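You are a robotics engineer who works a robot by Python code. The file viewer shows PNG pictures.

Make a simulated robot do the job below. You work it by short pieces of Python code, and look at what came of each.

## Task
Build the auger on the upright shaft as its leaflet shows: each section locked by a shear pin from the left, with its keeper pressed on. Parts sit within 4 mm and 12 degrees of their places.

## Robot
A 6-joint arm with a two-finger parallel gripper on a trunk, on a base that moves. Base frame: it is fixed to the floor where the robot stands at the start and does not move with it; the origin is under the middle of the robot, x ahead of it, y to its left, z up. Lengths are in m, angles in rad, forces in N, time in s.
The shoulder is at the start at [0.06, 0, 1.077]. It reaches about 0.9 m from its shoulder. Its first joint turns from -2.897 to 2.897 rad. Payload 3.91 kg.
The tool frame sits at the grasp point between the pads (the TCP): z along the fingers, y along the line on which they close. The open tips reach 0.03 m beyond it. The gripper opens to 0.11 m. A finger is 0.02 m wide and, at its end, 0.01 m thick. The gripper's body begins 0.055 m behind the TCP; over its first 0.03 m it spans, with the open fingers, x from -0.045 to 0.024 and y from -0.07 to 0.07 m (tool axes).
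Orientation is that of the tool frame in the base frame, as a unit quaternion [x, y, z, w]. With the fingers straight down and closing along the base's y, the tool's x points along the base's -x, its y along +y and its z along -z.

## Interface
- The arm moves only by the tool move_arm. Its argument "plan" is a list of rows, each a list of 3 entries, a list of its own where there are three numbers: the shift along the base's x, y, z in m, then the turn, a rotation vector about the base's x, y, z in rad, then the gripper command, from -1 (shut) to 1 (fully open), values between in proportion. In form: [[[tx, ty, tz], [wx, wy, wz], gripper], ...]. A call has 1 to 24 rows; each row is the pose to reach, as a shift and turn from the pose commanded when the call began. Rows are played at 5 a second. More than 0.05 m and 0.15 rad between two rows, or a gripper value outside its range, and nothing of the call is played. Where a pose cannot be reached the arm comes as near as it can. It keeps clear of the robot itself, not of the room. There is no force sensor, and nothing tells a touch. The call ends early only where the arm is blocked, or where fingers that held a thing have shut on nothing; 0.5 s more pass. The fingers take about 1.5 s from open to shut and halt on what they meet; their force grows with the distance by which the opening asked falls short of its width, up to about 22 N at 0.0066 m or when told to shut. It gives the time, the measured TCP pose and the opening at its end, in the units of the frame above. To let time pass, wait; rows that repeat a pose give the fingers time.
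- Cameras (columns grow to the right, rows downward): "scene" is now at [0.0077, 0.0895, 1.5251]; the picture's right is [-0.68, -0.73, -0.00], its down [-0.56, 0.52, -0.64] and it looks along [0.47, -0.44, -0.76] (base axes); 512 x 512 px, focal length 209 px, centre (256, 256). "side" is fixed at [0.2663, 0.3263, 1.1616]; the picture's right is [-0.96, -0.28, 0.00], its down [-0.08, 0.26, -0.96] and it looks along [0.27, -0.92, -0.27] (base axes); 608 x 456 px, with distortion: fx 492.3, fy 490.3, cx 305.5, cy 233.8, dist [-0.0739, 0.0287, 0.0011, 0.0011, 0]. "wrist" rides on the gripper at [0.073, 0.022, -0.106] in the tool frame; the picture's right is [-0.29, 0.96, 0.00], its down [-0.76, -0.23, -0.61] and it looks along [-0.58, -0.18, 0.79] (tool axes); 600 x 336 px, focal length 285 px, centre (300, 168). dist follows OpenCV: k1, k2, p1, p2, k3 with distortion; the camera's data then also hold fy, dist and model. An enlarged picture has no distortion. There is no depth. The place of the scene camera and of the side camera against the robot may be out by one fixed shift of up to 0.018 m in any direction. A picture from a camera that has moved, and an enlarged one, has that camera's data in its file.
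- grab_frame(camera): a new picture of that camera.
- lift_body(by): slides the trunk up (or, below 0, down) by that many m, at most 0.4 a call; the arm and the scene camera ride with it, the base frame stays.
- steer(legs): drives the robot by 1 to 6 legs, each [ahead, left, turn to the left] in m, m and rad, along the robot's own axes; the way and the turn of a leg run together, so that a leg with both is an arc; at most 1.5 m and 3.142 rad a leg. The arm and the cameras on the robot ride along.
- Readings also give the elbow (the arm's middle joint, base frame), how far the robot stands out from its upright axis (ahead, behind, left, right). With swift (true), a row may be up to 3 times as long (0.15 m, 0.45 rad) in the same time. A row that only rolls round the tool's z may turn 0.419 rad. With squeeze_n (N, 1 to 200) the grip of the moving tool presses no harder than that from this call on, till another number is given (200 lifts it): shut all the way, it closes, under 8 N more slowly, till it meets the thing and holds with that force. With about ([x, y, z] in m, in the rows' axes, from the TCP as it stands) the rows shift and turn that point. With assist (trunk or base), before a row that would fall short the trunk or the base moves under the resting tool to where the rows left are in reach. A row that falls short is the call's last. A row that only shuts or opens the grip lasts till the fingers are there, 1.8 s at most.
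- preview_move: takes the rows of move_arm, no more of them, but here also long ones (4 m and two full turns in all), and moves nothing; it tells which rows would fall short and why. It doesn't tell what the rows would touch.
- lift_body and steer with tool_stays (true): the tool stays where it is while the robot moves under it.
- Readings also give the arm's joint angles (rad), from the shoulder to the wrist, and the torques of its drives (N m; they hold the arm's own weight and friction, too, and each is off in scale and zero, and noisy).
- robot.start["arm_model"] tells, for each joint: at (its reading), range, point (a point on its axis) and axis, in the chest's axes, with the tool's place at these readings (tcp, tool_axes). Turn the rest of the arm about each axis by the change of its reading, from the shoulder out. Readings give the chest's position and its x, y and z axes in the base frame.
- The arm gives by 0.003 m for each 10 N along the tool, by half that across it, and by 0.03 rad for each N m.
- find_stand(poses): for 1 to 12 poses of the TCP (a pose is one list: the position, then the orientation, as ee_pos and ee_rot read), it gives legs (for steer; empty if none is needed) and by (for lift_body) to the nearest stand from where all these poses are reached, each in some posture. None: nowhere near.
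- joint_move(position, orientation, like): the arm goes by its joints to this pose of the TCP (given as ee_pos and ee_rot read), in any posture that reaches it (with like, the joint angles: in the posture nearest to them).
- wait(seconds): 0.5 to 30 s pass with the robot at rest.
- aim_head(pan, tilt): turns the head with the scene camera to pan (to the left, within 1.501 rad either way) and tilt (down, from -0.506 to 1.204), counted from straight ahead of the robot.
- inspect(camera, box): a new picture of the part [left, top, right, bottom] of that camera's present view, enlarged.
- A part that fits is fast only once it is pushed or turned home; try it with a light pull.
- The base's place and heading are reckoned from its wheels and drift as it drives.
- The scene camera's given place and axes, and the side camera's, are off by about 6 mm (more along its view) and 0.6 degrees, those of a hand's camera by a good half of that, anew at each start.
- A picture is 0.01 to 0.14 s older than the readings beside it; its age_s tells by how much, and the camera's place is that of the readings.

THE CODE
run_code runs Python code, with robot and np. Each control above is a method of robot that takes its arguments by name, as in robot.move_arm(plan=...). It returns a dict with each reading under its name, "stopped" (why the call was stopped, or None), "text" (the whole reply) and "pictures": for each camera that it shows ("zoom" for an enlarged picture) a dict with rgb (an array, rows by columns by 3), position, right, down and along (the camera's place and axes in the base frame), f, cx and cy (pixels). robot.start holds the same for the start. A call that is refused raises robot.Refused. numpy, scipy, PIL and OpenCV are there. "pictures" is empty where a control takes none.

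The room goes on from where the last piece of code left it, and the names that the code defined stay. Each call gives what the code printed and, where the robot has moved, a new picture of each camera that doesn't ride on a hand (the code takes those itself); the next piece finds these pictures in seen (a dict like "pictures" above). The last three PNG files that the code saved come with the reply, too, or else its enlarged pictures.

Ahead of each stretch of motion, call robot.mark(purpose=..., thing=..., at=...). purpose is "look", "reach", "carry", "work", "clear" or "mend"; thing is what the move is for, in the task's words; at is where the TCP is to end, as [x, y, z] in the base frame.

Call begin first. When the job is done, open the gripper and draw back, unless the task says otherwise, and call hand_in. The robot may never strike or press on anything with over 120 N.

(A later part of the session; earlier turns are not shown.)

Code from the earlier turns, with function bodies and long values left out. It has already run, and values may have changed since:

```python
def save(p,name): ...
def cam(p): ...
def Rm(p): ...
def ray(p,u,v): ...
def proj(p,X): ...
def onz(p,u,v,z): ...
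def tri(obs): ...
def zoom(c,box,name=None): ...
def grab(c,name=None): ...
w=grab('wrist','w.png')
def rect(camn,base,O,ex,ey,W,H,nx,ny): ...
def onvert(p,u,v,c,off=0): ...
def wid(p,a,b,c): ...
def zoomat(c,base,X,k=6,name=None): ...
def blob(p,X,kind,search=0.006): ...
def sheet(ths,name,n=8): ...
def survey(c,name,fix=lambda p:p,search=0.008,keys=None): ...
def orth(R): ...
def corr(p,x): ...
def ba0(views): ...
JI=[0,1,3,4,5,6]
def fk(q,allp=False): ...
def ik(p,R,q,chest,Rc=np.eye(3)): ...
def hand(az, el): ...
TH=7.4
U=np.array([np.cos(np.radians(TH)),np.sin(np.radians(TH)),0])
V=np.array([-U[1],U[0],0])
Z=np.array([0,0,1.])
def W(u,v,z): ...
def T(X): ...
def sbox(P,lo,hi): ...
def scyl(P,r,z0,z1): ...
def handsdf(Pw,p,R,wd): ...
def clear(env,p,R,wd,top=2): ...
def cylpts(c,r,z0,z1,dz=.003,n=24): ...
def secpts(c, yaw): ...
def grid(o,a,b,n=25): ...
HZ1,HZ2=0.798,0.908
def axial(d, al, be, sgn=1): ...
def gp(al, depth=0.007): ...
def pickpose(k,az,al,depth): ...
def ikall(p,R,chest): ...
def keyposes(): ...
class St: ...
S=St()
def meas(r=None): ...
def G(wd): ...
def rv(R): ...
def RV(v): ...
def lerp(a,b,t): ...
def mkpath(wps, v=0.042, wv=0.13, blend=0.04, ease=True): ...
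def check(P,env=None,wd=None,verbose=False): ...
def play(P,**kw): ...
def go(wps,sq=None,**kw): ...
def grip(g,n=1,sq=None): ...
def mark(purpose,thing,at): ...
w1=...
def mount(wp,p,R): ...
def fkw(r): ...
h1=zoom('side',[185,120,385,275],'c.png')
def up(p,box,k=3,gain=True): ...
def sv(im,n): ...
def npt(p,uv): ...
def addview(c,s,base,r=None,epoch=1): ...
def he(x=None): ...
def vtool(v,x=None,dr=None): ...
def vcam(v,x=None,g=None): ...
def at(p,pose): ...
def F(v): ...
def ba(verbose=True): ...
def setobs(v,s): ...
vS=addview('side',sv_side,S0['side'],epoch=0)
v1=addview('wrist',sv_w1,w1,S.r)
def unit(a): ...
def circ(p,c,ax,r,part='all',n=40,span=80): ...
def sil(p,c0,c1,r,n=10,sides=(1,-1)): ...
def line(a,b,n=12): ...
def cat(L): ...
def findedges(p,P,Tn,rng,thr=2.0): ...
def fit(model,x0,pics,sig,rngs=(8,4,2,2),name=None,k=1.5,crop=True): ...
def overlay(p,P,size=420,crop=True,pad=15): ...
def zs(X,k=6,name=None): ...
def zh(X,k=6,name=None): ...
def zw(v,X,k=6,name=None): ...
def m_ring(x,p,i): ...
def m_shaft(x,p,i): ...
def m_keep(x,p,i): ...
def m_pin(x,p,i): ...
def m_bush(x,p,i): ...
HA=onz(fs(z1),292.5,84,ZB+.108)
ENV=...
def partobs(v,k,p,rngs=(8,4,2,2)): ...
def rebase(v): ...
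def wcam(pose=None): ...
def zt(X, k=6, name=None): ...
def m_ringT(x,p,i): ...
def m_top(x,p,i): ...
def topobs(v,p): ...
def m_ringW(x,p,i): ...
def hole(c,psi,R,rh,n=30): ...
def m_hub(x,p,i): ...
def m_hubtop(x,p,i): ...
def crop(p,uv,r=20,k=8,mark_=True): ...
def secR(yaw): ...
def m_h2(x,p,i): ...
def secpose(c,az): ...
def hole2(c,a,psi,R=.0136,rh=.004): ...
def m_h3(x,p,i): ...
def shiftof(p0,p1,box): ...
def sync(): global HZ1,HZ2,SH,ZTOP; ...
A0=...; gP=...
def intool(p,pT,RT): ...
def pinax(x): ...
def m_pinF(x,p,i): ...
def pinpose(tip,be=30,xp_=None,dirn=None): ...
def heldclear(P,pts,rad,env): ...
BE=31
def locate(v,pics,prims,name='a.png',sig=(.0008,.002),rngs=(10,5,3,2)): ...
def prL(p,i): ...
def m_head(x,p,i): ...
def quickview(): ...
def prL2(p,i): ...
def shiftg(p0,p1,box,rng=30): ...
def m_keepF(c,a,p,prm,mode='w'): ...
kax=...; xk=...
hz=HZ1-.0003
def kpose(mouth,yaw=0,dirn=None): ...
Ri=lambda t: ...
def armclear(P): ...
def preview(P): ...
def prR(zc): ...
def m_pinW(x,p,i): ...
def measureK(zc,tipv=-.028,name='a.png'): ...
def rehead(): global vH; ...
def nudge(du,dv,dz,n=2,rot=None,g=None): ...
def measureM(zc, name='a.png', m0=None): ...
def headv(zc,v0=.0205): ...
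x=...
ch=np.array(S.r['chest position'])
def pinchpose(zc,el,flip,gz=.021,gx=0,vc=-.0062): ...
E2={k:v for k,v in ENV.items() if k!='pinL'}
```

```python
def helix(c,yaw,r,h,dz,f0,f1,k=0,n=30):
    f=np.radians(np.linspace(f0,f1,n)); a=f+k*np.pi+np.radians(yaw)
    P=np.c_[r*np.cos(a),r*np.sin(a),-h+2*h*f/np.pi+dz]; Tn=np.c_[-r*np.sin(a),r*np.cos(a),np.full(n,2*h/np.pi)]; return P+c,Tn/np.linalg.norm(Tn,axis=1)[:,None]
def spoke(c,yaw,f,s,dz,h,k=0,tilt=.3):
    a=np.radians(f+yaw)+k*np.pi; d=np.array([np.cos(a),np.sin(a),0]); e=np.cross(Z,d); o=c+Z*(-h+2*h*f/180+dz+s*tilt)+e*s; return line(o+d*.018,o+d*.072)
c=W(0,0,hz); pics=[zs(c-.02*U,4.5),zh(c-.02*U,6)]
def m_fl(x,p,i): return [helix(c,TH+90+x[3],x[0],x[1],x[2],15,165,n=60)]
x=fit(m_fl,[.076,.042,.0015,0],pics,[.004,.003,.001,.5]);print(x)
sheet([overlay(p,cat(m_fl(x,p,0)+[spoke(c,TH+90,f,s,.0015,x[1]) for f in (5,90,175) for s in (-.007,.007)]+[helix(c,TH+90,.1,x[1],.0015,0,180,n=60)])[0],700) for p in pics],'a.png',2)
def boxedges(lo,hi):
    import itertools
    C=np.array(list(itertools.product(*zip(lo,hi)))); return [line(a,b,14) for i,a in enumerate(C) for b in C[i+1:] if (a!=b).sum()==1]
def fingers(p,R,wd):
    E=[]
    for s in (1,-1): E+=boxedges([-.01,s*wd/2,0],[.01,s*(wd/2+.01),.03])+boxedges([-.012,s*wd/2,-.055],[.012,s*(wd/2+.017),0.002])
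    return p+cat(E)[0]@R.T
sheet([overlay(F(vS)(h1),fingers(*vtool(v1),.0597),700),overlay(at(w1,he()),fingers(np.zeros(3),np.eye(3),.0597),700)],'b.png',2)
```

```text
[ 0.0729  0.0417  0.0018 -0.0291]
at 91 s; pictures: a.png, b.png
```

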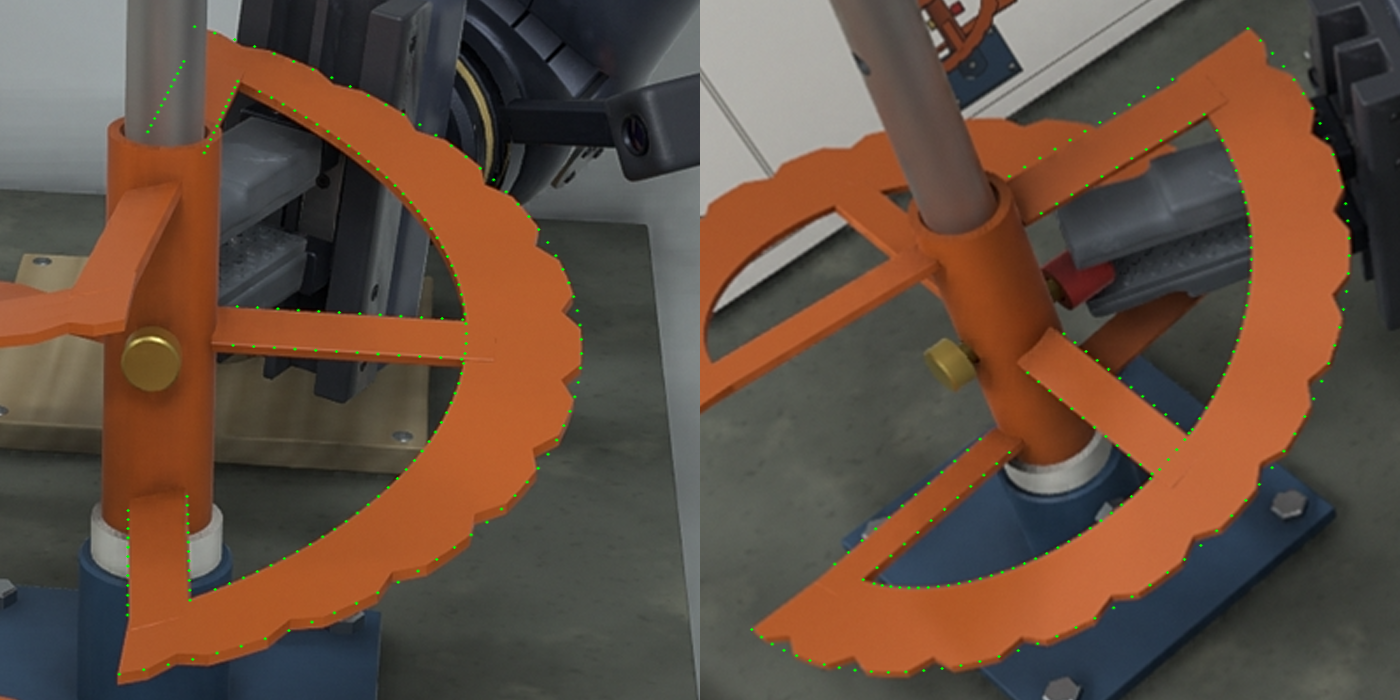

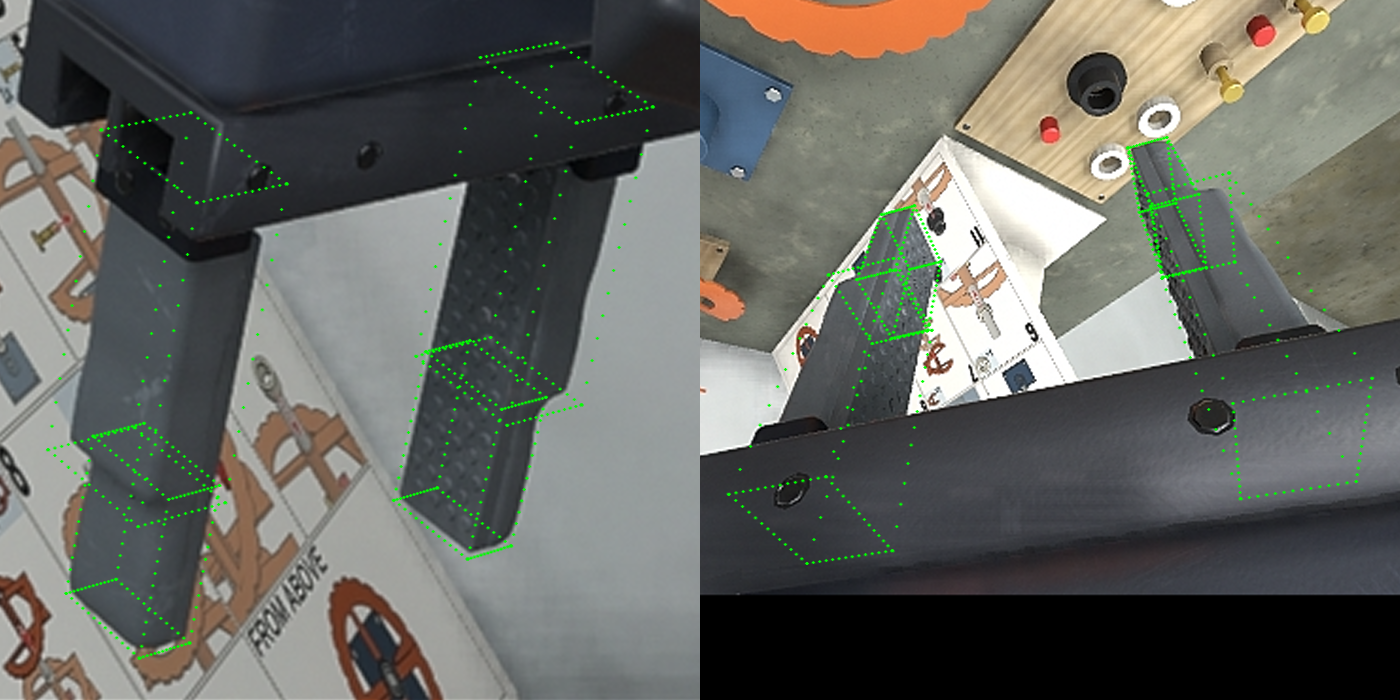

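```python
def handsdf(Pw,p,R,wd):
    P=(Pw-p)@R; A=P.copy();A[:,1]=np.abs(A[:,1])
    return dict(tip=sbox(A,[-.01,wd/2,0],[.01,wd/2+.01,.03]),fing=np.minimum(sbox(A,[-.01,wd/2,-.055],[.01,wd/2+.016,0.002]),sbox(A,[-.012,wd/2,-.055],[.012,wd/2+.02,-0.043])),
      body=sbox(P,[-.024,-.07,-.085],[.024,.07,-.055]),hous=sbox(P,[-.03,-.065,-.117],[.03,.065,-.085]),box=sbox(P,[-.045,-.035,-.1],[-.024,.035,-.055]),
      wrist=scyl(P,.05,-.26,-.12),camr=np.linalg.norm(P-[.079,.024,-.114],axis=1)-.03)
def secpts(c,yaw):
    E=[]
    for k in (0,1):
        for dz in (-.0015,.0015):
            E+=[helix(c,yaw,r,.042,dz,0,180,k,100) for r in (.073,.08,.087,.094,.1)]+[spoke(c,yaw,f,s,dz,.042,k) for f in (5,90,175) for s in (-.007,0,.007)]
    return cat(E)[0]
ENV['sec1']=secpts(W(0,0,hz),TH+90); ENV['A']=secpts(HA-[0,0,.05],TH); E2={k:v for k,v in ENV.items() if k!='pinL'}
for el in (40,43,45,47):
    for gx in (0,.002,.004):
        p,R=pinchpose(hz,el,0,.023,gx); print(el,gx,clear(E2,p,R,.065,3),clear(E2,p,R,.053,1))
pq,Rq=pinchpose(hz,44,0,.023,.002,-.0045)
p0=S.p+.0026*V; R0=S.R.copy(); sp_=(S.p,S.R,S.g); S.p=p0;S.g=G(.023)
pE2,RE2=kpose(W(-.088,-.088,hz-.016),-28)
Px=mkpath([(p0-.02*V-.003*Z,R0,None,.012),kpose(W(-.03,-.055,hz-.013),-10)+(None,.025),(pE2,RE2,None,.03),(W(-.135,-.10,.875),lerp((p0,RE2,0),(p0,Rq,0),.35)[1],G(.04)),(W(-.095,-.02,.905),lerp((p0,RE2,0),(p0,Rq,0),.9)[1],G(.065)),(pq-.045*Rq[:,2],Rq,None,.025)],blend=.025)
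S.p,S.R,S.g=sp_
check(Px,E2,verbose=True); print(armclear(Px)); preview(Px)
```

```text
40 0 [(1.7, 'sec1', 'fing'), (10.2, 'sec1', 'body'), (13.0, 'hub1', 'tip')] [(6.2, 'sec1', 'fing')]
40 0.002 [(3.0, 'sec1', 'fing'), (11.3, 'sec1', 'body'), (12.1, 'sec1', 'tip')] [(7.0, 'hub1', 'tip')]
40 0.004 [(4.3, 'sec1', 'fing'), (10.8, 'sec1', 'tip'), (12.2, 'sec1', 'body')] [(6.5, 'sec1', 'fing')]
43 0 [(3.3, 'sec1', 'fing'), (13.0, 'hub1', 'tip'), (13.1, 'sec1', 'tip')] [(7.0, 'hub1', 'tip')]
43 0.002 [(4.6, 'sec1', 'fing'), (11.8, 'sec1', 'tip'), (13.0, 'hub1', 'tip')] [(6.8, 'sec1', 'fing')]
43 0.004 [(4.5, 'sec1', 'fing'), (10.7, 'sec1', 'tip'), (13.0, 'hub1', 'tip')] [(4.8, 'sec1', 'fing')]
45 0 [(4.5, 'sec1', 'fing'), (12.8, 'sec1', 'tip'), (13.0, 'hub1', 'tip')] [(7.0, 'hub1', 'tip')]
45 0.002 [(5.3, 'sec1', 'fing'), (11.7, 'sec1', 'tip'), (13.0, 'hub1', 'tip')] [(5.6, 'sec1', 'fing')]
45 0.004 [(3.3, 'sec1', 'fing'), (10.8, 'sec1', 'tip'), (11.6, 'shaft', 'box')] [(3.6, 'sec1', 'fing')]
47 0 [(5.4, 'sec1', 'fing'), (11.5, 'shaft', 'box'), (12.6, 'sec1', 'tip')] [(6.5, 'sec1', 'fing')]
47 0.002 [(4.2, 'sec1', 'fing'), (10.0, 'shaft', 'box'), (11.7, 'sec1', 'tip')] [(4.5, 'sec1', 'fing')]
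47 0.004 [(2.2, 'sec1', 'fing'), (8.6, 'shaft', 'box'), (11.0, 'sec1', 'tip')] [(2.5, 'sec1', 'fing')]
0 [-0.0075 -0.0586  0.8034] [ 0.6834  1.0107  1.4944  1.2434  1.8438 -1.0733] 0.0 (3.3, 'sec1', 'fing', 0)
1 [-0.0099 -0.0708  0.8011] [ 0.7069  1.0233  1.474   1.2356  1.8529 -1.0679] 0.0 (8.8, 'sec1', 'fing', 1)
2 [-0.0266 -0.0821  0.796 ] [ 0.765   1.0109  1.538   1.2435  1.8227 -1.1137] 0.0 (10.4, 'sec1', 'fing', 2)
3 [-0.0495 -0.0924  0.7917] [ 0.84    0.9884  1.6318  1.2591  1.7826 -1.177 ] 0.0 (11.1, 'sec1', 'fing', 3)
4 [-0.0756 -0.103   0.79  ] [ 0.9276  0.9619  1.7291  1.2761  1.7467 -1.2412] 0.0 (14.1, 'sec1', 'tip', 4)
5 [-0.1023 -0.1128  0.792 ] [ 1.021   0.9231  1.8223  1.2863  1.7085 -1.3049] 0.0 (24.3, 'sec1', 'tip', 5)
6 [-0.1168 -0.113   0.8098] [ 1.0646  0.811   1.8895  1.2626  1.6484 -1.3446] 0.0 (31.0, 'sec1', 'tip', 6)
7 [-0.1224 -0.109   0.8299] [ 1.0723  0.6912  1.9262  1.2307  1.5957 -1.3566] 0.0 (35.1, 'sec1', 'tip', 7)
8 [-0.1281 -0.105   0.8501] [ 1.0774  0.57    1.9557  1.198   1.5477 -1.3599] 0.0 (40.5, 'sec1', 'tip', 8)
9 [-0.1309 -0.0991  0.8665] [ 1.0701  0.4572  1.9823  1.1714  1.4931 -1.3652] 0.0 (44.0, 'sec1', 'tip', 9)
10 [-0.1292 -0.0901  0.8768] [ 1.0421  0.3578  2.0126  1.1565  1.4201 -1.3788] 0.0 (43.4, 'sec1', 'tip', 10)
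11 [-0.1245 -0.079   0.8829] [ 0.9956  0.2665  2.046   1.149   1.3297 -1.3942] 0.0 (39.4, 'sec1', 'tip', 11)
12 [-0.1186 -0.0671  0.8873] [ 0.9347  0.1789  2.0792  1.142   1.2265 -1.4033] 0.0 (35.0, 'sec1', 'tip', 12)
13 [-0.1126 -0.0553  0.8918] [ 0.8617  0.0929  2.109   1.1277  1.114  -1.3992] 0.0 (32.9, 'sec1', 'tip', 13)
14 [-0.1067 -0.0434  0.8962] [ 0.7743  0.0109  2.1346  1.1003  0.9906 -1.3778] 0.0 (34.1, 'sec1', 'tip', 14)
15 [-0.0999 -0.0315  0.8994] [ 0.6673 -0.0594  2.1561  1.0547  0.8505 -1.336 ] 0.0 (37.4, 'sec1', 'tip', 15)
16 [-0.0881 -0.0195  0.8957] [ 0.5282 -0.0921  2.1764  1.      0.6719 -1.2843] 0.0 (36.3, 'sec1', 'tip', 16)
17 [-0.0713 -0.0123  0.8793] [ 0.416  -0.0441  2.1907  1.0262  0.5107 -1.3102] 0.0 (20.8, 'sec1', 'tip', 17)
18 [-0.0554 -0.0071  0.8622] [ 0.3322  0.0219  2.1958  1.1075  0.3826 -1.3887] 0.0 (9.7, 'sec1', 'tip', 18)
19 [-0.0475 -0.0045  0.8536] [ 0.2926  0.0577  2.1956  1.1704  0.3222 -1.4495] 0.0 (8.0, 'sec1', 'tip', 19)
rows 20 ikerr 0.0 max dq [0.14 0.12 0.1  0.08 0.18 0.08] margin [1.78 1.04 0.46 1.58 0.15 1.55] end [ 0.29  0.06  2.2   1.17  0.32 -1.45] [(3.3, 'sec1', 'fing', 0), (8.0, 'sec1', 'tip', 19), (8.8, 'sec1', 'fing', 1)]
[(29, 'pegB', 0), (33, 'table', 2), (34, 'table', 3)]
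every row is in reach
at 91 s; pictures: scene, side
```

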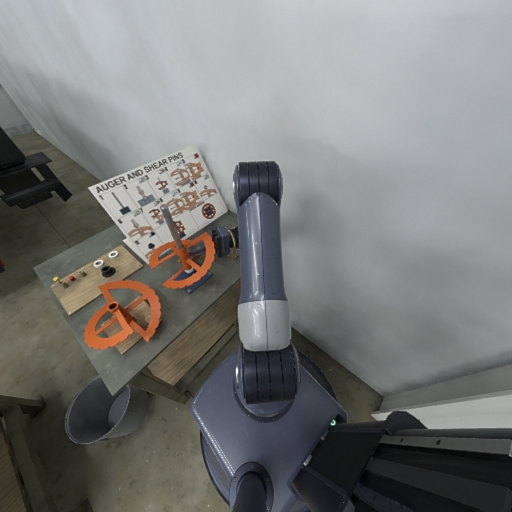

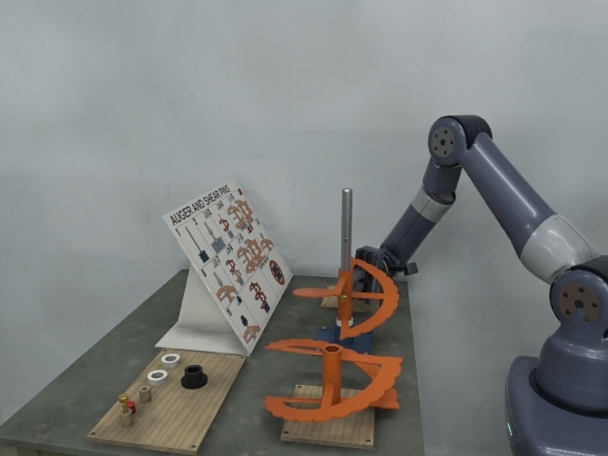

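```python
S.p=S.p+.0014*U+.00145*V+.0001*Z
nudge(0,2.8,0,n=3)
pq,Rq=pinchpose(hz,46,0,.023,.001,-.0040)
p0=S.p.copy(); R0=S.R.copy(); S.g=G(.020)
Px=mkpath([(p0-.02*V-.001*Z,R0,None,.012),kpose(W(-.03,-.055,hz-.013),-10)+(None,.025),(pE2,RE2,None,.03),(W(-.135,-.10,.875),lerp((p0,RE2,0),(p0,Rq,0),.35)[1],G(.04)),(W(-.09,-.02,.905),lerp((p0,RE2,0),(p0,Rq,0),.9)[1],G(.065)),(pq-.04*Rq[:,2],Rq,None,.025)],blend=.02)
S.g=-1
if check(Px,E2):
    mark('clear','keeper',pE2)
    play([(p0,R0,G(.020))]+Px[:6]); zh(W(0,-.01,hz),14,'a.png')
    mark('reach','keeper',pq); play(Px[6:])
    v=quickview(); grab('wrist','b.png'); zs(W(0,0,hz+.02),5,'c.png')
```

```text
t 92.3 T [-0.0059 -0.0519  0.8045] err mm [ 0.25 -0.53  0.15] mrad [ 3.6  0.9 -4.3] w 0.0138 tq [0.97, -14.06, 0.71, -1.17, 0.31, 0.97, 0.2]
rows 20 ikerr 0.0 max dq [0.14 0.12 0.1  0.08 0.18 0.07] margin [1.79 1.04 0.48 1.57 0.16 1.63] end [ 0.27  0.07  2.17  1.03  0.32 -1.3 ] [(4.0, 'sec1', 'fing', 0), (6.1, 'sec1', 'tip', 19), (9.2, 'sec1', 'fing', 1)]
t 94.4 T [-0.1041 -0.1141  0.792 ] err mm [-1.13 -0.9   1.21] mrad [-1.2 -1.9  0.9] w 0.0199 tq [0.92, -11.03, 0.16, -0.66, 0.13, 1.28, 0.21]
t 97.6 T [-0.043  -0.0036  0.8509] err mm [ 0.02  0.36 -0.09] mrad [1.2 4.  2. ] w 0.0645 tq [1.28, -4.17, 0.63, -3.29, 0.04, -0.17, 0.08]
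at 98 s; pictures: scene, side, a.png, b.png, c.png
```

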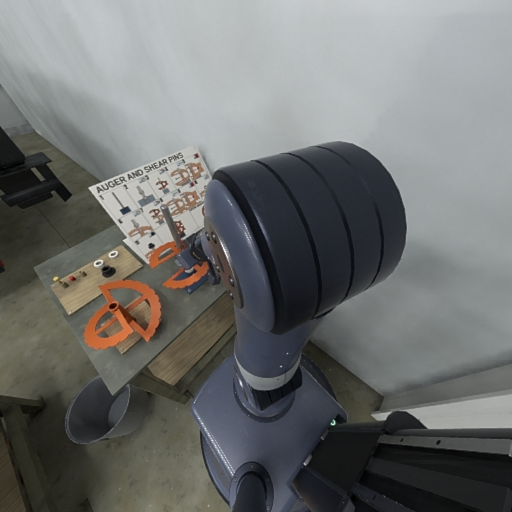

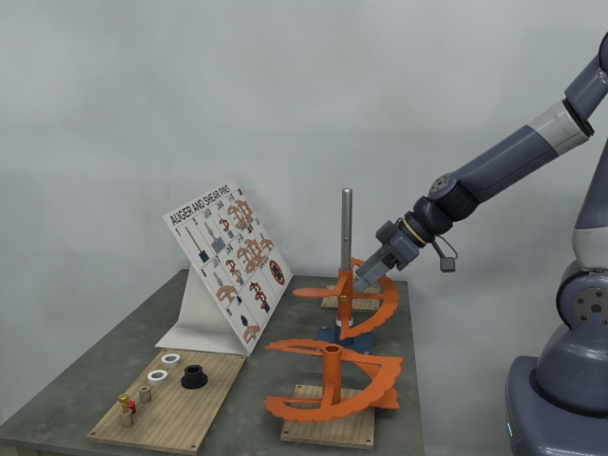

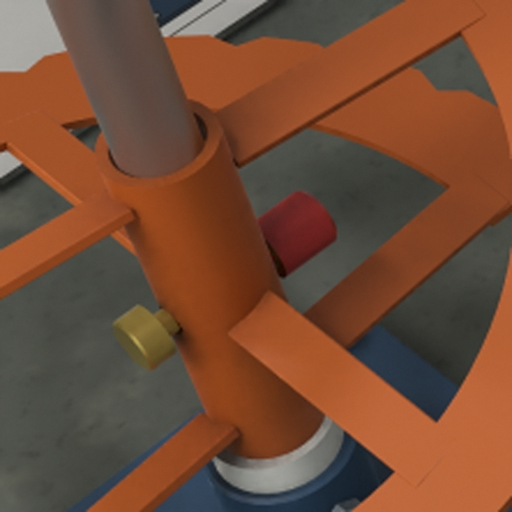

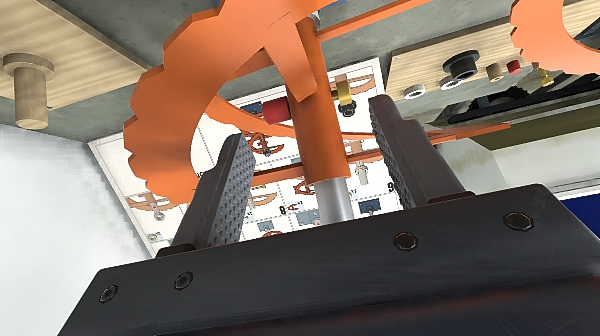

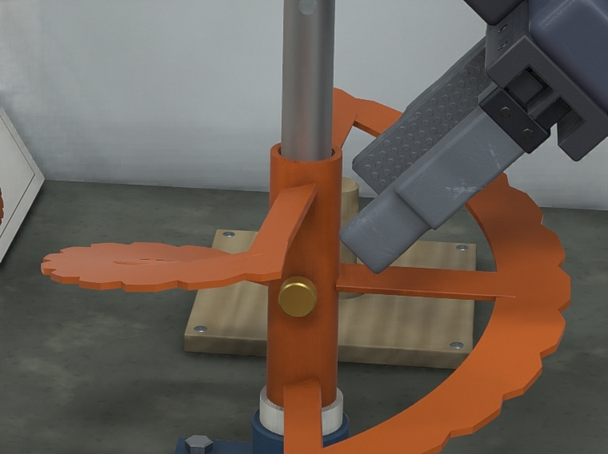

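```python
def prF(zc):
    def f(p,i):
        c=W(0,0,zc); return [sil(p,c+Z*.012,c+Z*.033,.0136,12),circ(p,c+Z*.05,Z,.0136,(-60,60)),sil(p,c+Z*.054,c+Z*.066,.0095,8)]
    return f
def span(zc,cw,x0=(.024,-.0305),name='b.png'):
    p=at(zoomat('wrist',at(w,cw),W(0,-.005,zc),3.8),cw)
    def mm(x,p,i):
        hd=W(x[2],x[0],zc+x[3]); ke=W(x[2],x[1],zc+x[4]); a=V
        return [circ(p,hd-a*.0006,a,.007,'near',span=70),circ(p,hd-a*.0071,a,.007,'near',span=70),sil(p,hd-a*.001,hd-a*.006,.007,5),circ(p,ke+a*.0013,a,.00743,'near',span=70),circ(p,ke+a*.016,a,.00743,'near',span=50),sil(p,ke+a*.003,ke+a*.014,.00743,8)]
    x=fit(mm,[x0[0],x0[1],0,0,0],[p],[.002,.002,.0005,.001,.001],rngs=(10,5,3,2)); sv(overlay(p,cat(mm(x,p,0))[0],900,pad=30)[200:700],name); print('head,keeper end',(x*1000).round(2),'span',round((x[0]-x[1])*1000,2)); return x
pT,RT=locate(v,[zw(v,W(0,0,hz+.035),2.4)],prF(hz)); print((pT-S.p)*1000)
x=span(hz,wcam((pT,RT)))
```

```text
corr [-0.54  0.33 -0.46  4.36  0.47  0.11] sd [0.28 0.09 0.07 1.02 1.96 1.99] rms 0.81
[ 0.2381  0.8242 -0.3951]
head,keeper end [ 24.1  -29.68  -1.16   0.42  -0.19] span 53.78
at 98 s; pictures: a.png, b.png
```

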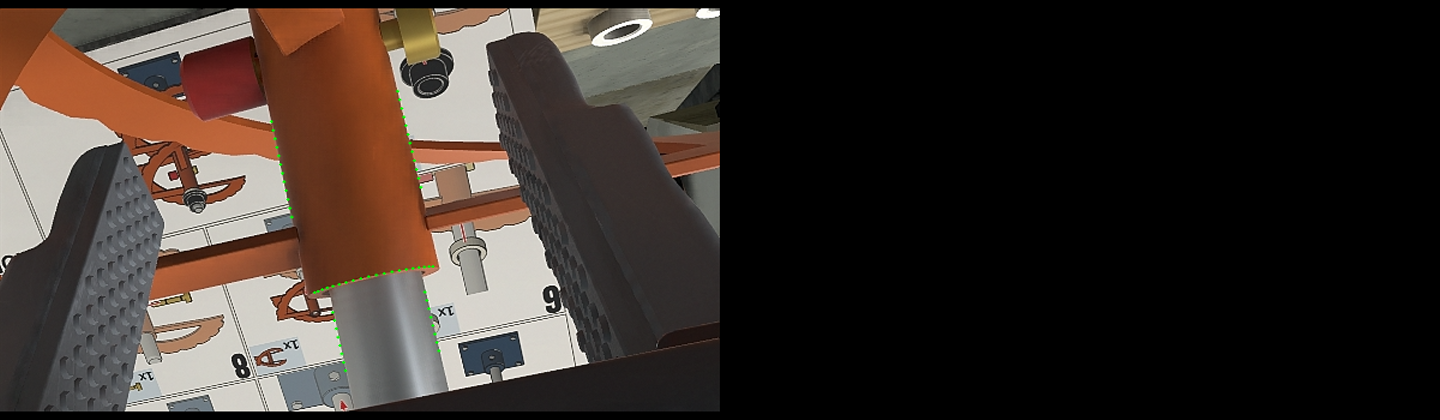

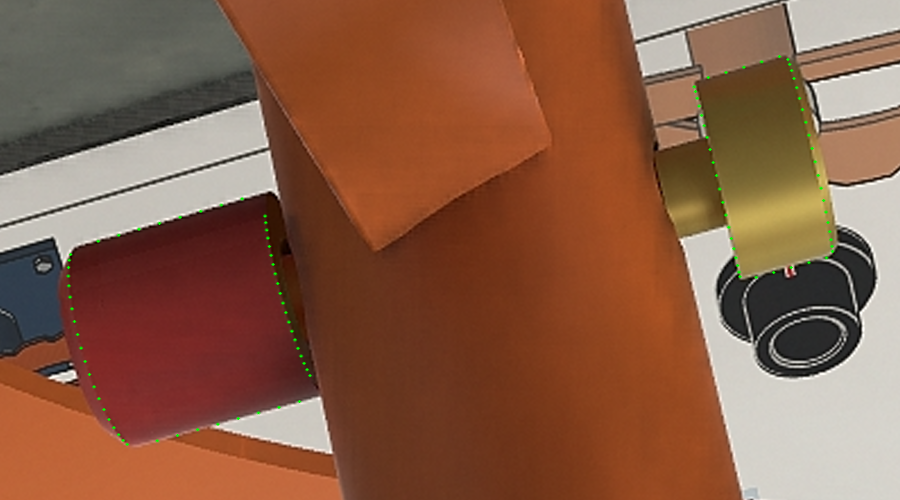

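```python
S.p=pT+.0005*U
pq,Rq=pinchpose(hz,46,0,.023,.001,-.0035); pq2,_=pinchpose(hz,46,0,.023,.001,-.0062)
P=mkpath([(pq,Rq)],v=.012)+[(pq2,Rq,G(.061))]
if check(P,E2) and play(P):
    zt([0,0,.023],2.6,'c.png')
    mark('work','keeper',pq2)
    play([(pq2,Rq,-1)]*3)
    zt([0,0,.023],2.6,'a.png'); zs(W(0,0,hz+.02),5,'b.png')
```

```text
rows 6 ikerr 0.0 max dq [0.01 0.04 0.01 0.09 0.02 0.09] margin [2.59 1.55 0.48 1.5  1.69 1.38] end [ 0.25  0.22  2.13  1.36  0.26 -1.62] [(5.7, 'sec1', 'fing', 3), (5.8, 'sec1', 'fing', 4), (5.8, 'sec1', 'fing', 5)]
t 99.5 T [-0.0176 -0.0077  0.8229] err mm [-2.12 -1.8   0.69] mrad [ 2.8  2.3 -1.7] w 0.0613 tq [0.43, -4.97, 0.71, -3.13, 0.02, -0.11, 0.11]
t 105.1 T [-0.0176 -0.0065  0.8228] err mm [-2.32 -0.6   0.59] mrad [3.7 4.2 0.9] w 0.0516 tq [1.81, -5.67, 0.71, -3.07, 0.03, -0.86, 0.17]
at 106 s; pictures: scene, side, c.png, a.png, b.png
```

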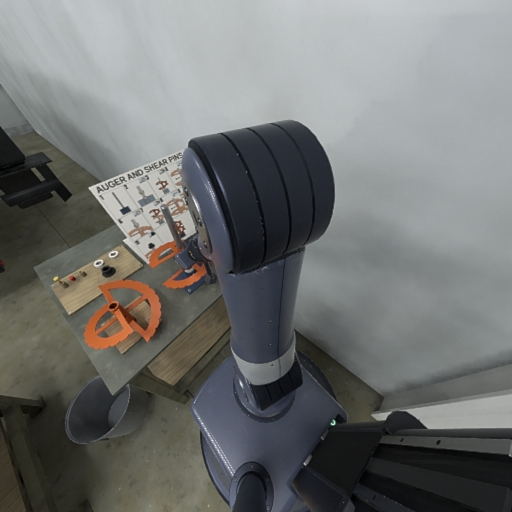

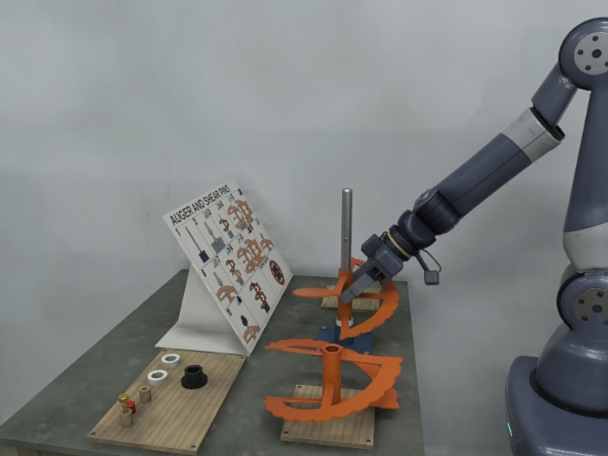

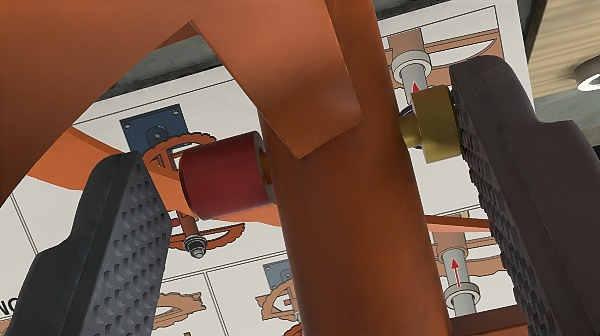

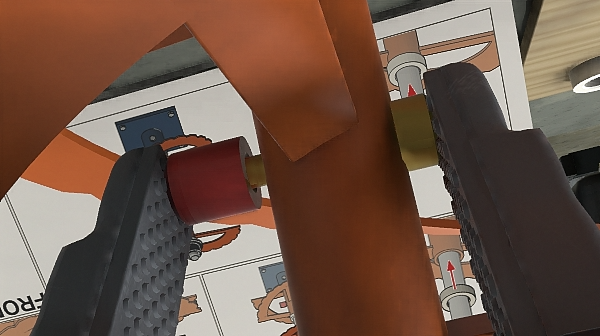

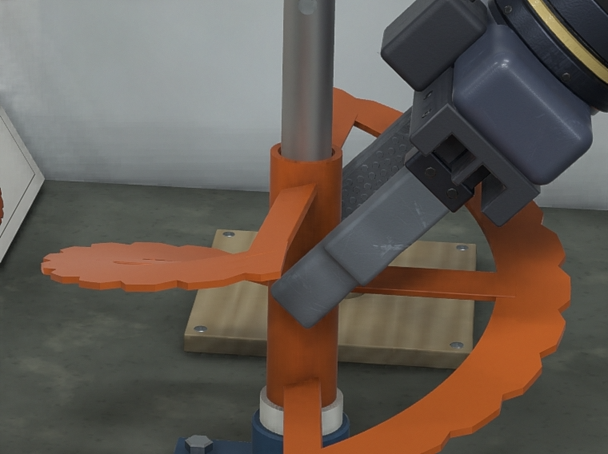

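```python
mark('clear','keeper',pq-.06*Rq[:,2])
play([(pq2,Rq,G(.061))])
v=quickview(); pT,RT=locate(v,[zw(v,W(0,0,hz+.02),2.4)],lambda p,i:[sil(p,W(0,0,hz+.012),W(0,0,hz+.033),.0136,12)]); print((pT-S.p)*1000)
x=span(hz,wcam((pT,RT)),(.0205,-.0325)); zw(v,W(0,-.022,hz),6,'c.png');
```

```text
t 107.4 T [-0.0173 -0.0091  0.8227] err mm [-1.62 -3.1   0.49] mrad [3.7 4.2 0.9] w 0.0606 tq [0.44, -5.87, 0.4, -3.05, -0.04, -0.09, 0.16]
corr [-0.57  1.19 -0.    0.03 -0.08  0.15] sd [0.2  0.04 0.8  1.65 1.99 2.  ] rms 0.66
[-1.4573 -1.9012 -0.1205]
head,keeper end [ 20.2  -32.41  -0.92  -0.68  -0.77] span 52.62
at 107 s; pictures: scene, side, a.png, b.png, c.png
```

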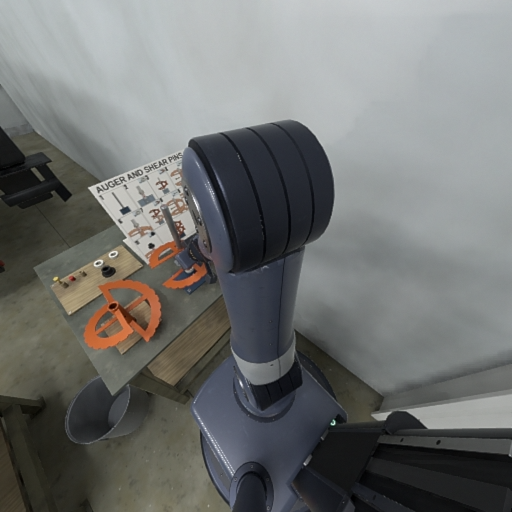

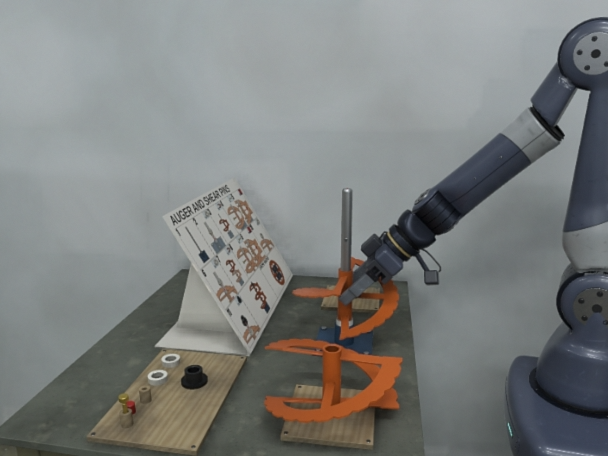

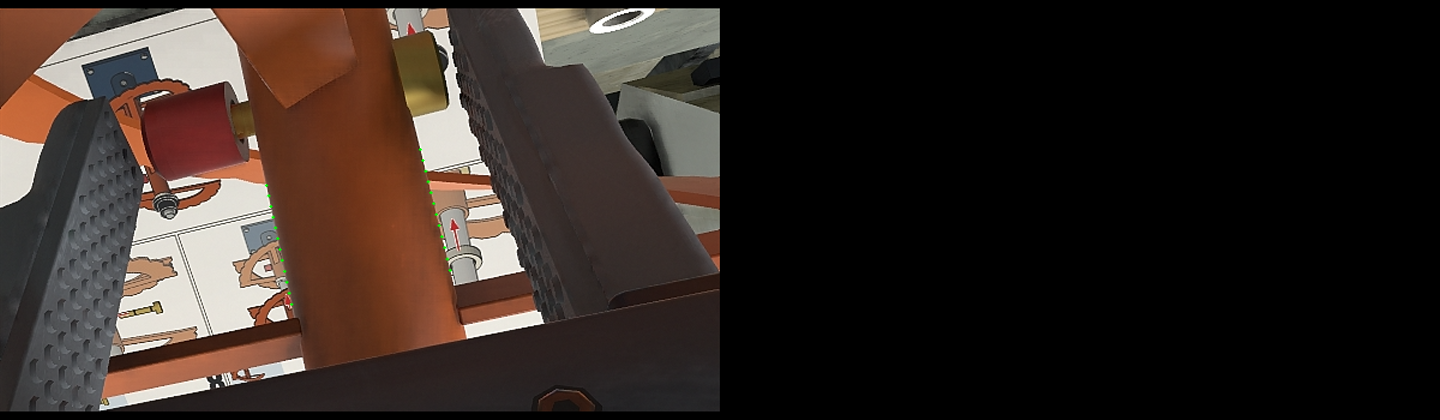

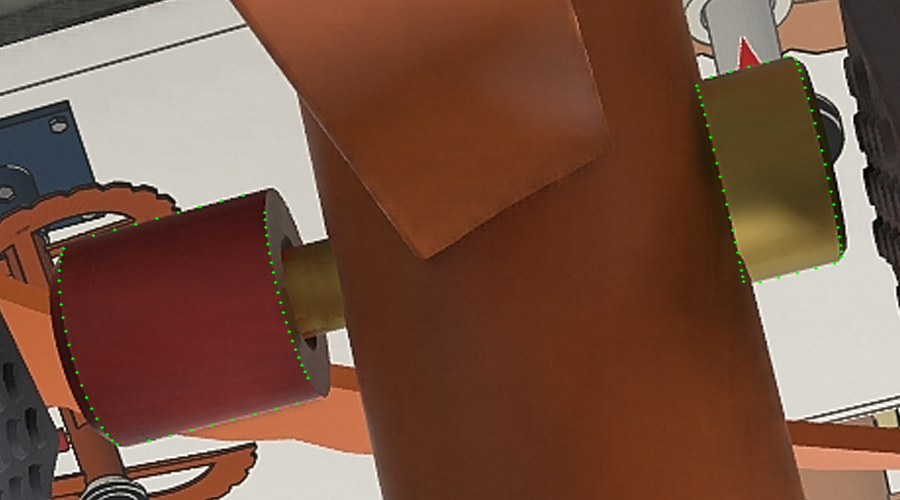

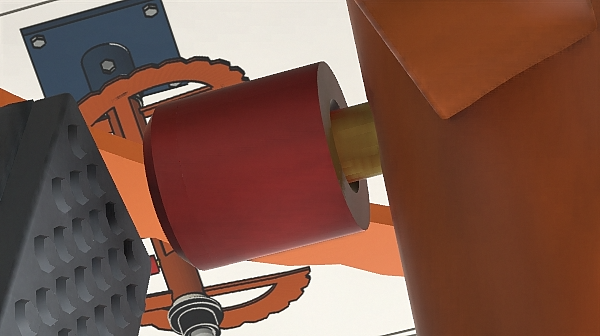

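```python
S.p=S.p+np.array([-.001,-.0017,0])
pr,Rr=pinpose(W(0,-.0272,hz-.0003),BE)
Rl=lambda t: lerp((pr,Rq,0),(pr,Rr,0),t)[1]
P=mkpath([(pq-.002*V-.008*Rq[:,2],Rq,None,.008),(pq-.05*Rq[:,2],Rq,None,.02),(W(-.075,.02,.90),Rl(.2),G(.05)),(W(-.06,.075,.90),Rl(.8),G(.023)),(pr+.035*V-.036*U+.03*Z,Rr,None,.03),(pr+.008*V-.012*Rr[:,2],Rr,None,.015)],blend=.02,v=.03)
ok=check(P,E2,verbose=True) and preview(P)
```

```text
0 [-0.0187 -0.0066  0.8251] [ 0.253   0.2083  2.1338  1.3219  0.2681 -1.5906] 0.0 (6.2, 'sec1', 'fing', 0)
1 [-0.0266 -0.0052  0.8338] [ 0.2592  0.1647  2.1458  1.2154  0.2818 -1.4843] 0.0 (6.2, 'sec1', 'tip', 1)
2 [-0.0391 -0.0042  0.8469] [ 0.2741  0.098   2.1617  1.0688  0.3128 -1.3422] 0.0 (6.3, 'sec1', 'tip', 2)
3 [-0.0531  0.0005  0.8642] [ 0.2526  0.0069  2.1723  0.7822  0.3269 -1.0818] 0.0 (15.9, 'sec1', 'tip', 3)
4 [-0.0637  0.0094  0.8811] [ 0.171  -0.0791  2.1704  0.3279  0.3392 -0.6796] 0.0 (30.2, 'hub1', 'tip', 4)
5 [-0.0701  0.0177  0.8926] [ 0.0765 -0.1301  2.1639 -0.0607  0.3838 -0.3456] 0.0 (32.9, 'shaft', 'tip', 5)
6 [-0.0716  0.0251  0.8973] [-0.0232 -0.1425  2.1577 -0.3735  0.4396 -0.0887] 0.0 (32.6, 'shaft', 'tip', 6)
7 [-0.0712  0.0323  0.8994] [-0.1214 -0.135   2.152  -0.6159  0.5121  0.0973] 0.0 (30.7, 'shaft', 'tip', 7)
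8 [-0.0698  0.0392  0.9   ] [-0.2143 -0.1135  2.1466 -0.7985  0.595   0.223 ] 0.0 (29.9, 'shaft', 'tip', 8)
9 [-0.0679  0.0461  0.9   ] [-0.3004 -0.0831  2.1413 -0.9354  0.683   0.3023] 0.0 (31.0, 'shaft', 'tip', 9)
10 [-0.066  0.053  0.9  ] [-0.3791 -0.0471  2.1359 -1.0395  0.7726  0.3473] 0.0 (34.3, 'shaft', 'tip', 10)
11 [-0.0641  0.0598  0.8997] [-0.4498 -0.0061  2.1311 -1.1225  0.8596  0.3698] 0.0 (39.2, 'shaft', 'tip', 11)
12 [-0.062   0.0662  0.898 ] [-0.5113  0.0419  2.129  -1.1955  0.9395  0.382 ] 0.0 (43.6, 'shaft', 'tip', 12)
13 [-0.0596  0.0719  0.8934] [-0.5625  0.0994  2.1311 -1.2658  1.0102  0.3931] 0.0 (42.9, 'sec1', 'tip', 13)
14 [-0.0563  0.0758  0.8823] [-0.6     0.1771  2.1415 -1.3457  1.0671  0.4225] 0.0 (36.8, 'sec1', 'tip', 14)
15 [-0.0517  0.0769  0.8606] [-0.6203  0.291   2.1598 -1.4458  1.1123  0.4899] 0.0 (21.2, 'sec1', 'tip', 15)
16 [-0.0433  0.0744  0.8398] [-0.6129  0.4015  2.1612 -1.5348  1.141   0.5496] 0.0 (6.7, 'sec1', 'tip', 16)
17 [-0.0334  0.0686  0.8287] [-0.58    0.4547  2.1483 -1.586   1.1306  0.5827] 0.0 (8.0, 'sec1', 'tip', 17)
18 [-0.0238  0.0624  0.8202] [-0.5459  0.493   2.1325 -1.6265  1.1142  0.6083] 0.0 (5.7, 'sec1', 'fing', 18)
19 [-0.019   0.0593  0.8159] [-0.5295  0.512   2.1238 -1.6463  1.1069  0.6205] 0.0 (6.4, 'sec1', 'fing', 19)
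rows 20 ikerr 0.0 max dq [0.1  0.11 0.02 0.45 0.09 0.4 ] margin [2.24 1.32 0.48 1.22 0.87 1.4 ] end [-0.53  0.51  2.12 -1.65  1.11  0.62] [(5.7, 'sec1', 'fing', 18), (6.2, 'sec1', 'fing', 0), (6.2, 'sec1', 'tip', 1)]
every row is in reach
at 107 s; pictures: scene, side
```

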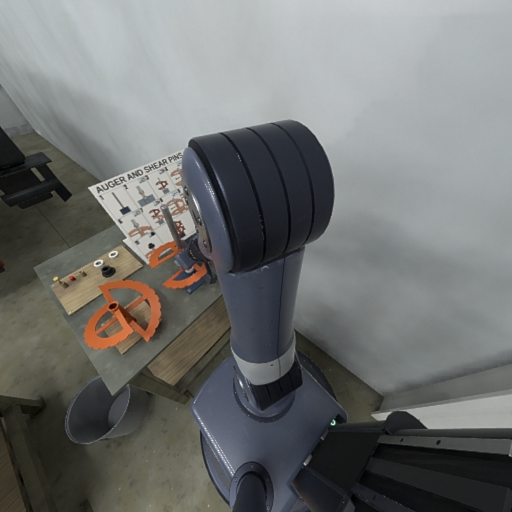

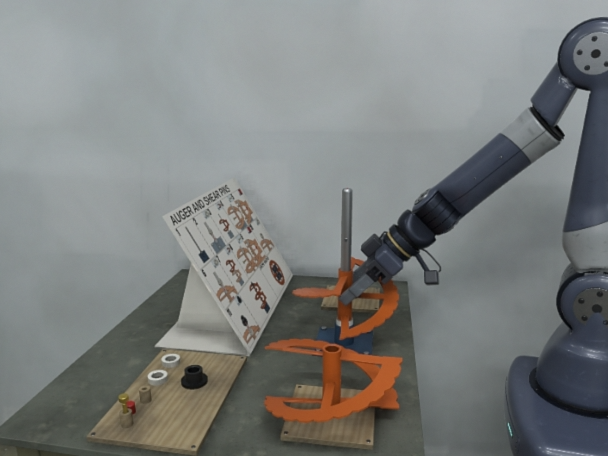

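```python
P=mkpath([(pq-.002*V-.008*Rq[:,2],Rq,None,.008),(pq-.05*Rq[:,2],Rq,None,.018),(W(-.072,.02,.90),Rl(.2),G(.05),.02),(W(-.058,.07,.895),Rl(.8),G(.022)),(pr+.028*V-.035*U+.028*Z,Rr,None,.025),(pr+.006*V-.011*Rr[:,2],Rr,None,.015)],blend=.02,v=.03)
if check(P,E2):
    play(P[:5]); mark('reach','shear pin',pr); play(P[5:])
    v=quickview(); pT,RT=locate(v,[zw(v,W(0,0,HZ1-.005),2.6),zw(v,W(0,0,HZ2-.025),2.6)],prL2); print((pT-S.p)*1000,rv(RT@S.R.T)*1000)
    grab('wrist','b.png')
```

```text
rows 20 ikerr 0.0 max dq [0.1  0.11 0.02 0.43 0.09 0.37] margin [2.27 1.34 0.48 1.21 0.88 1.4 ] end [-0.52  0.51  2.13 -1.66  1.1   0.62] [(6.1, 'sec1', 'fing', 18), (6.2, 'sec1', 'fing', 0), (6.2, 'sec1', 'tip', 1)]
t 109.0 T [-0.0576  0.0048  0.8752] err mm [ 1.01 -0.71  0.78] mrad [4.3 3.  3.1] w 0.0566 tq [0.93, -1.94, 0.51, -3.87, -0.04, -0.66, 0.1]
t 112.4 T [-0.0178  0.0569  0.8156] err mm [0.55 0.39 0.07] mrad [1.6 3.5 1.4] w 0.0217 tq [1.1, -8.23, 0.19, -1.45, -0.55, 0.94, 0.1]
corr [-1.58  0.94 -0.19  3.87  4.07 -2.  ] sd [0.1  0.05 0.03 0.27 0.5  1.79] rms 0.83
[-0.4678  0.9175 -0.3079] [ 6.4069  8.454  -1.3088]
at 112 s; pictures: scene, side, a.png, b.png
```

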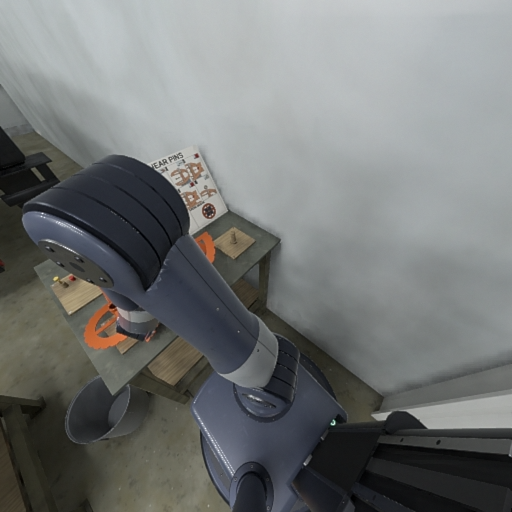

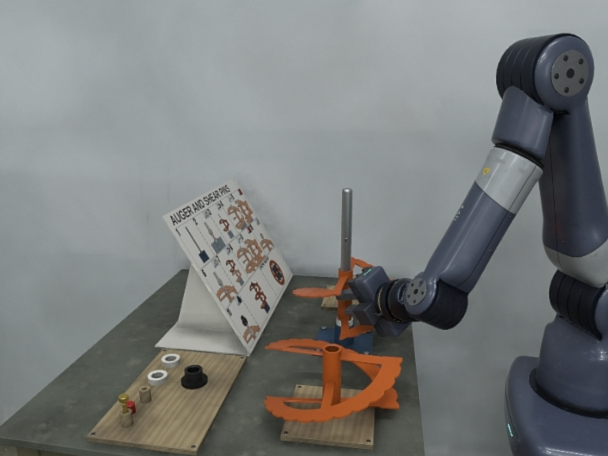

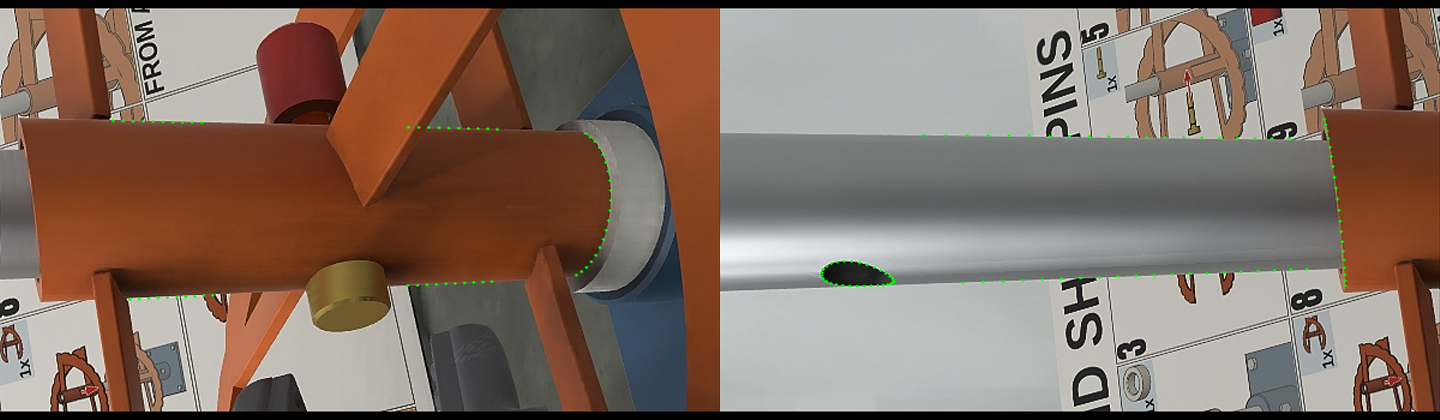

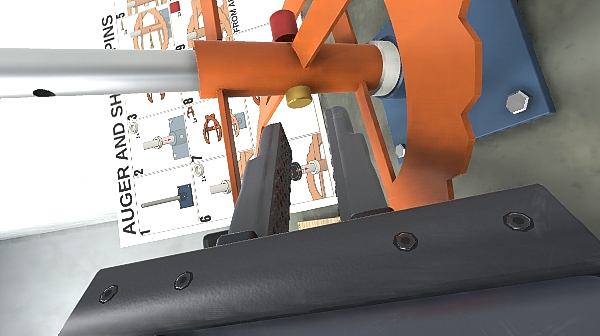

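```python
S.p=pT
play(mkpath([(pr,Rr,G(.021))],v=.008))
play([(pr,Rr,-1)])
q0=zt(gP-A0*.026,2.6,'a.png')
mark('work','shear pin',pr+.006*V)
nudge(0,6.2,0,n=3)
q1=zt(gP-A0*.026,2.6,'b.png')
```

```text
t 113.4 T [-0.0115  0.0413  0.8117] err mm [ 0.49 -1.45  0.11] mrad [2.5 2.2 2.5] w 0.0217 tq [0.82, -7.4, 0.41, -1.07, -0.65, 0.95, 0.14]
t 114.7 T [-0.0109  0.0423  0.8117] err mm [ 0.89 -0.35  0.11] mrad [2.9 4.5 1.7] w 0.0127 tq [2.53, -7.94, 1.06, -0.39, -0.09, 1.43, 0.11]
t 115.6 T [-0.0139  0.0452  0.8125] err mm [-1.61 -4.    0.91] mrad [ 1.9  4.  -2. ] w 0.0127 tq [-0.45, -9.07, 0.71, -1.33, -0.8, 0.96, 0.09]
at 116 s; pictures: scene, side, a.png, b.png
```

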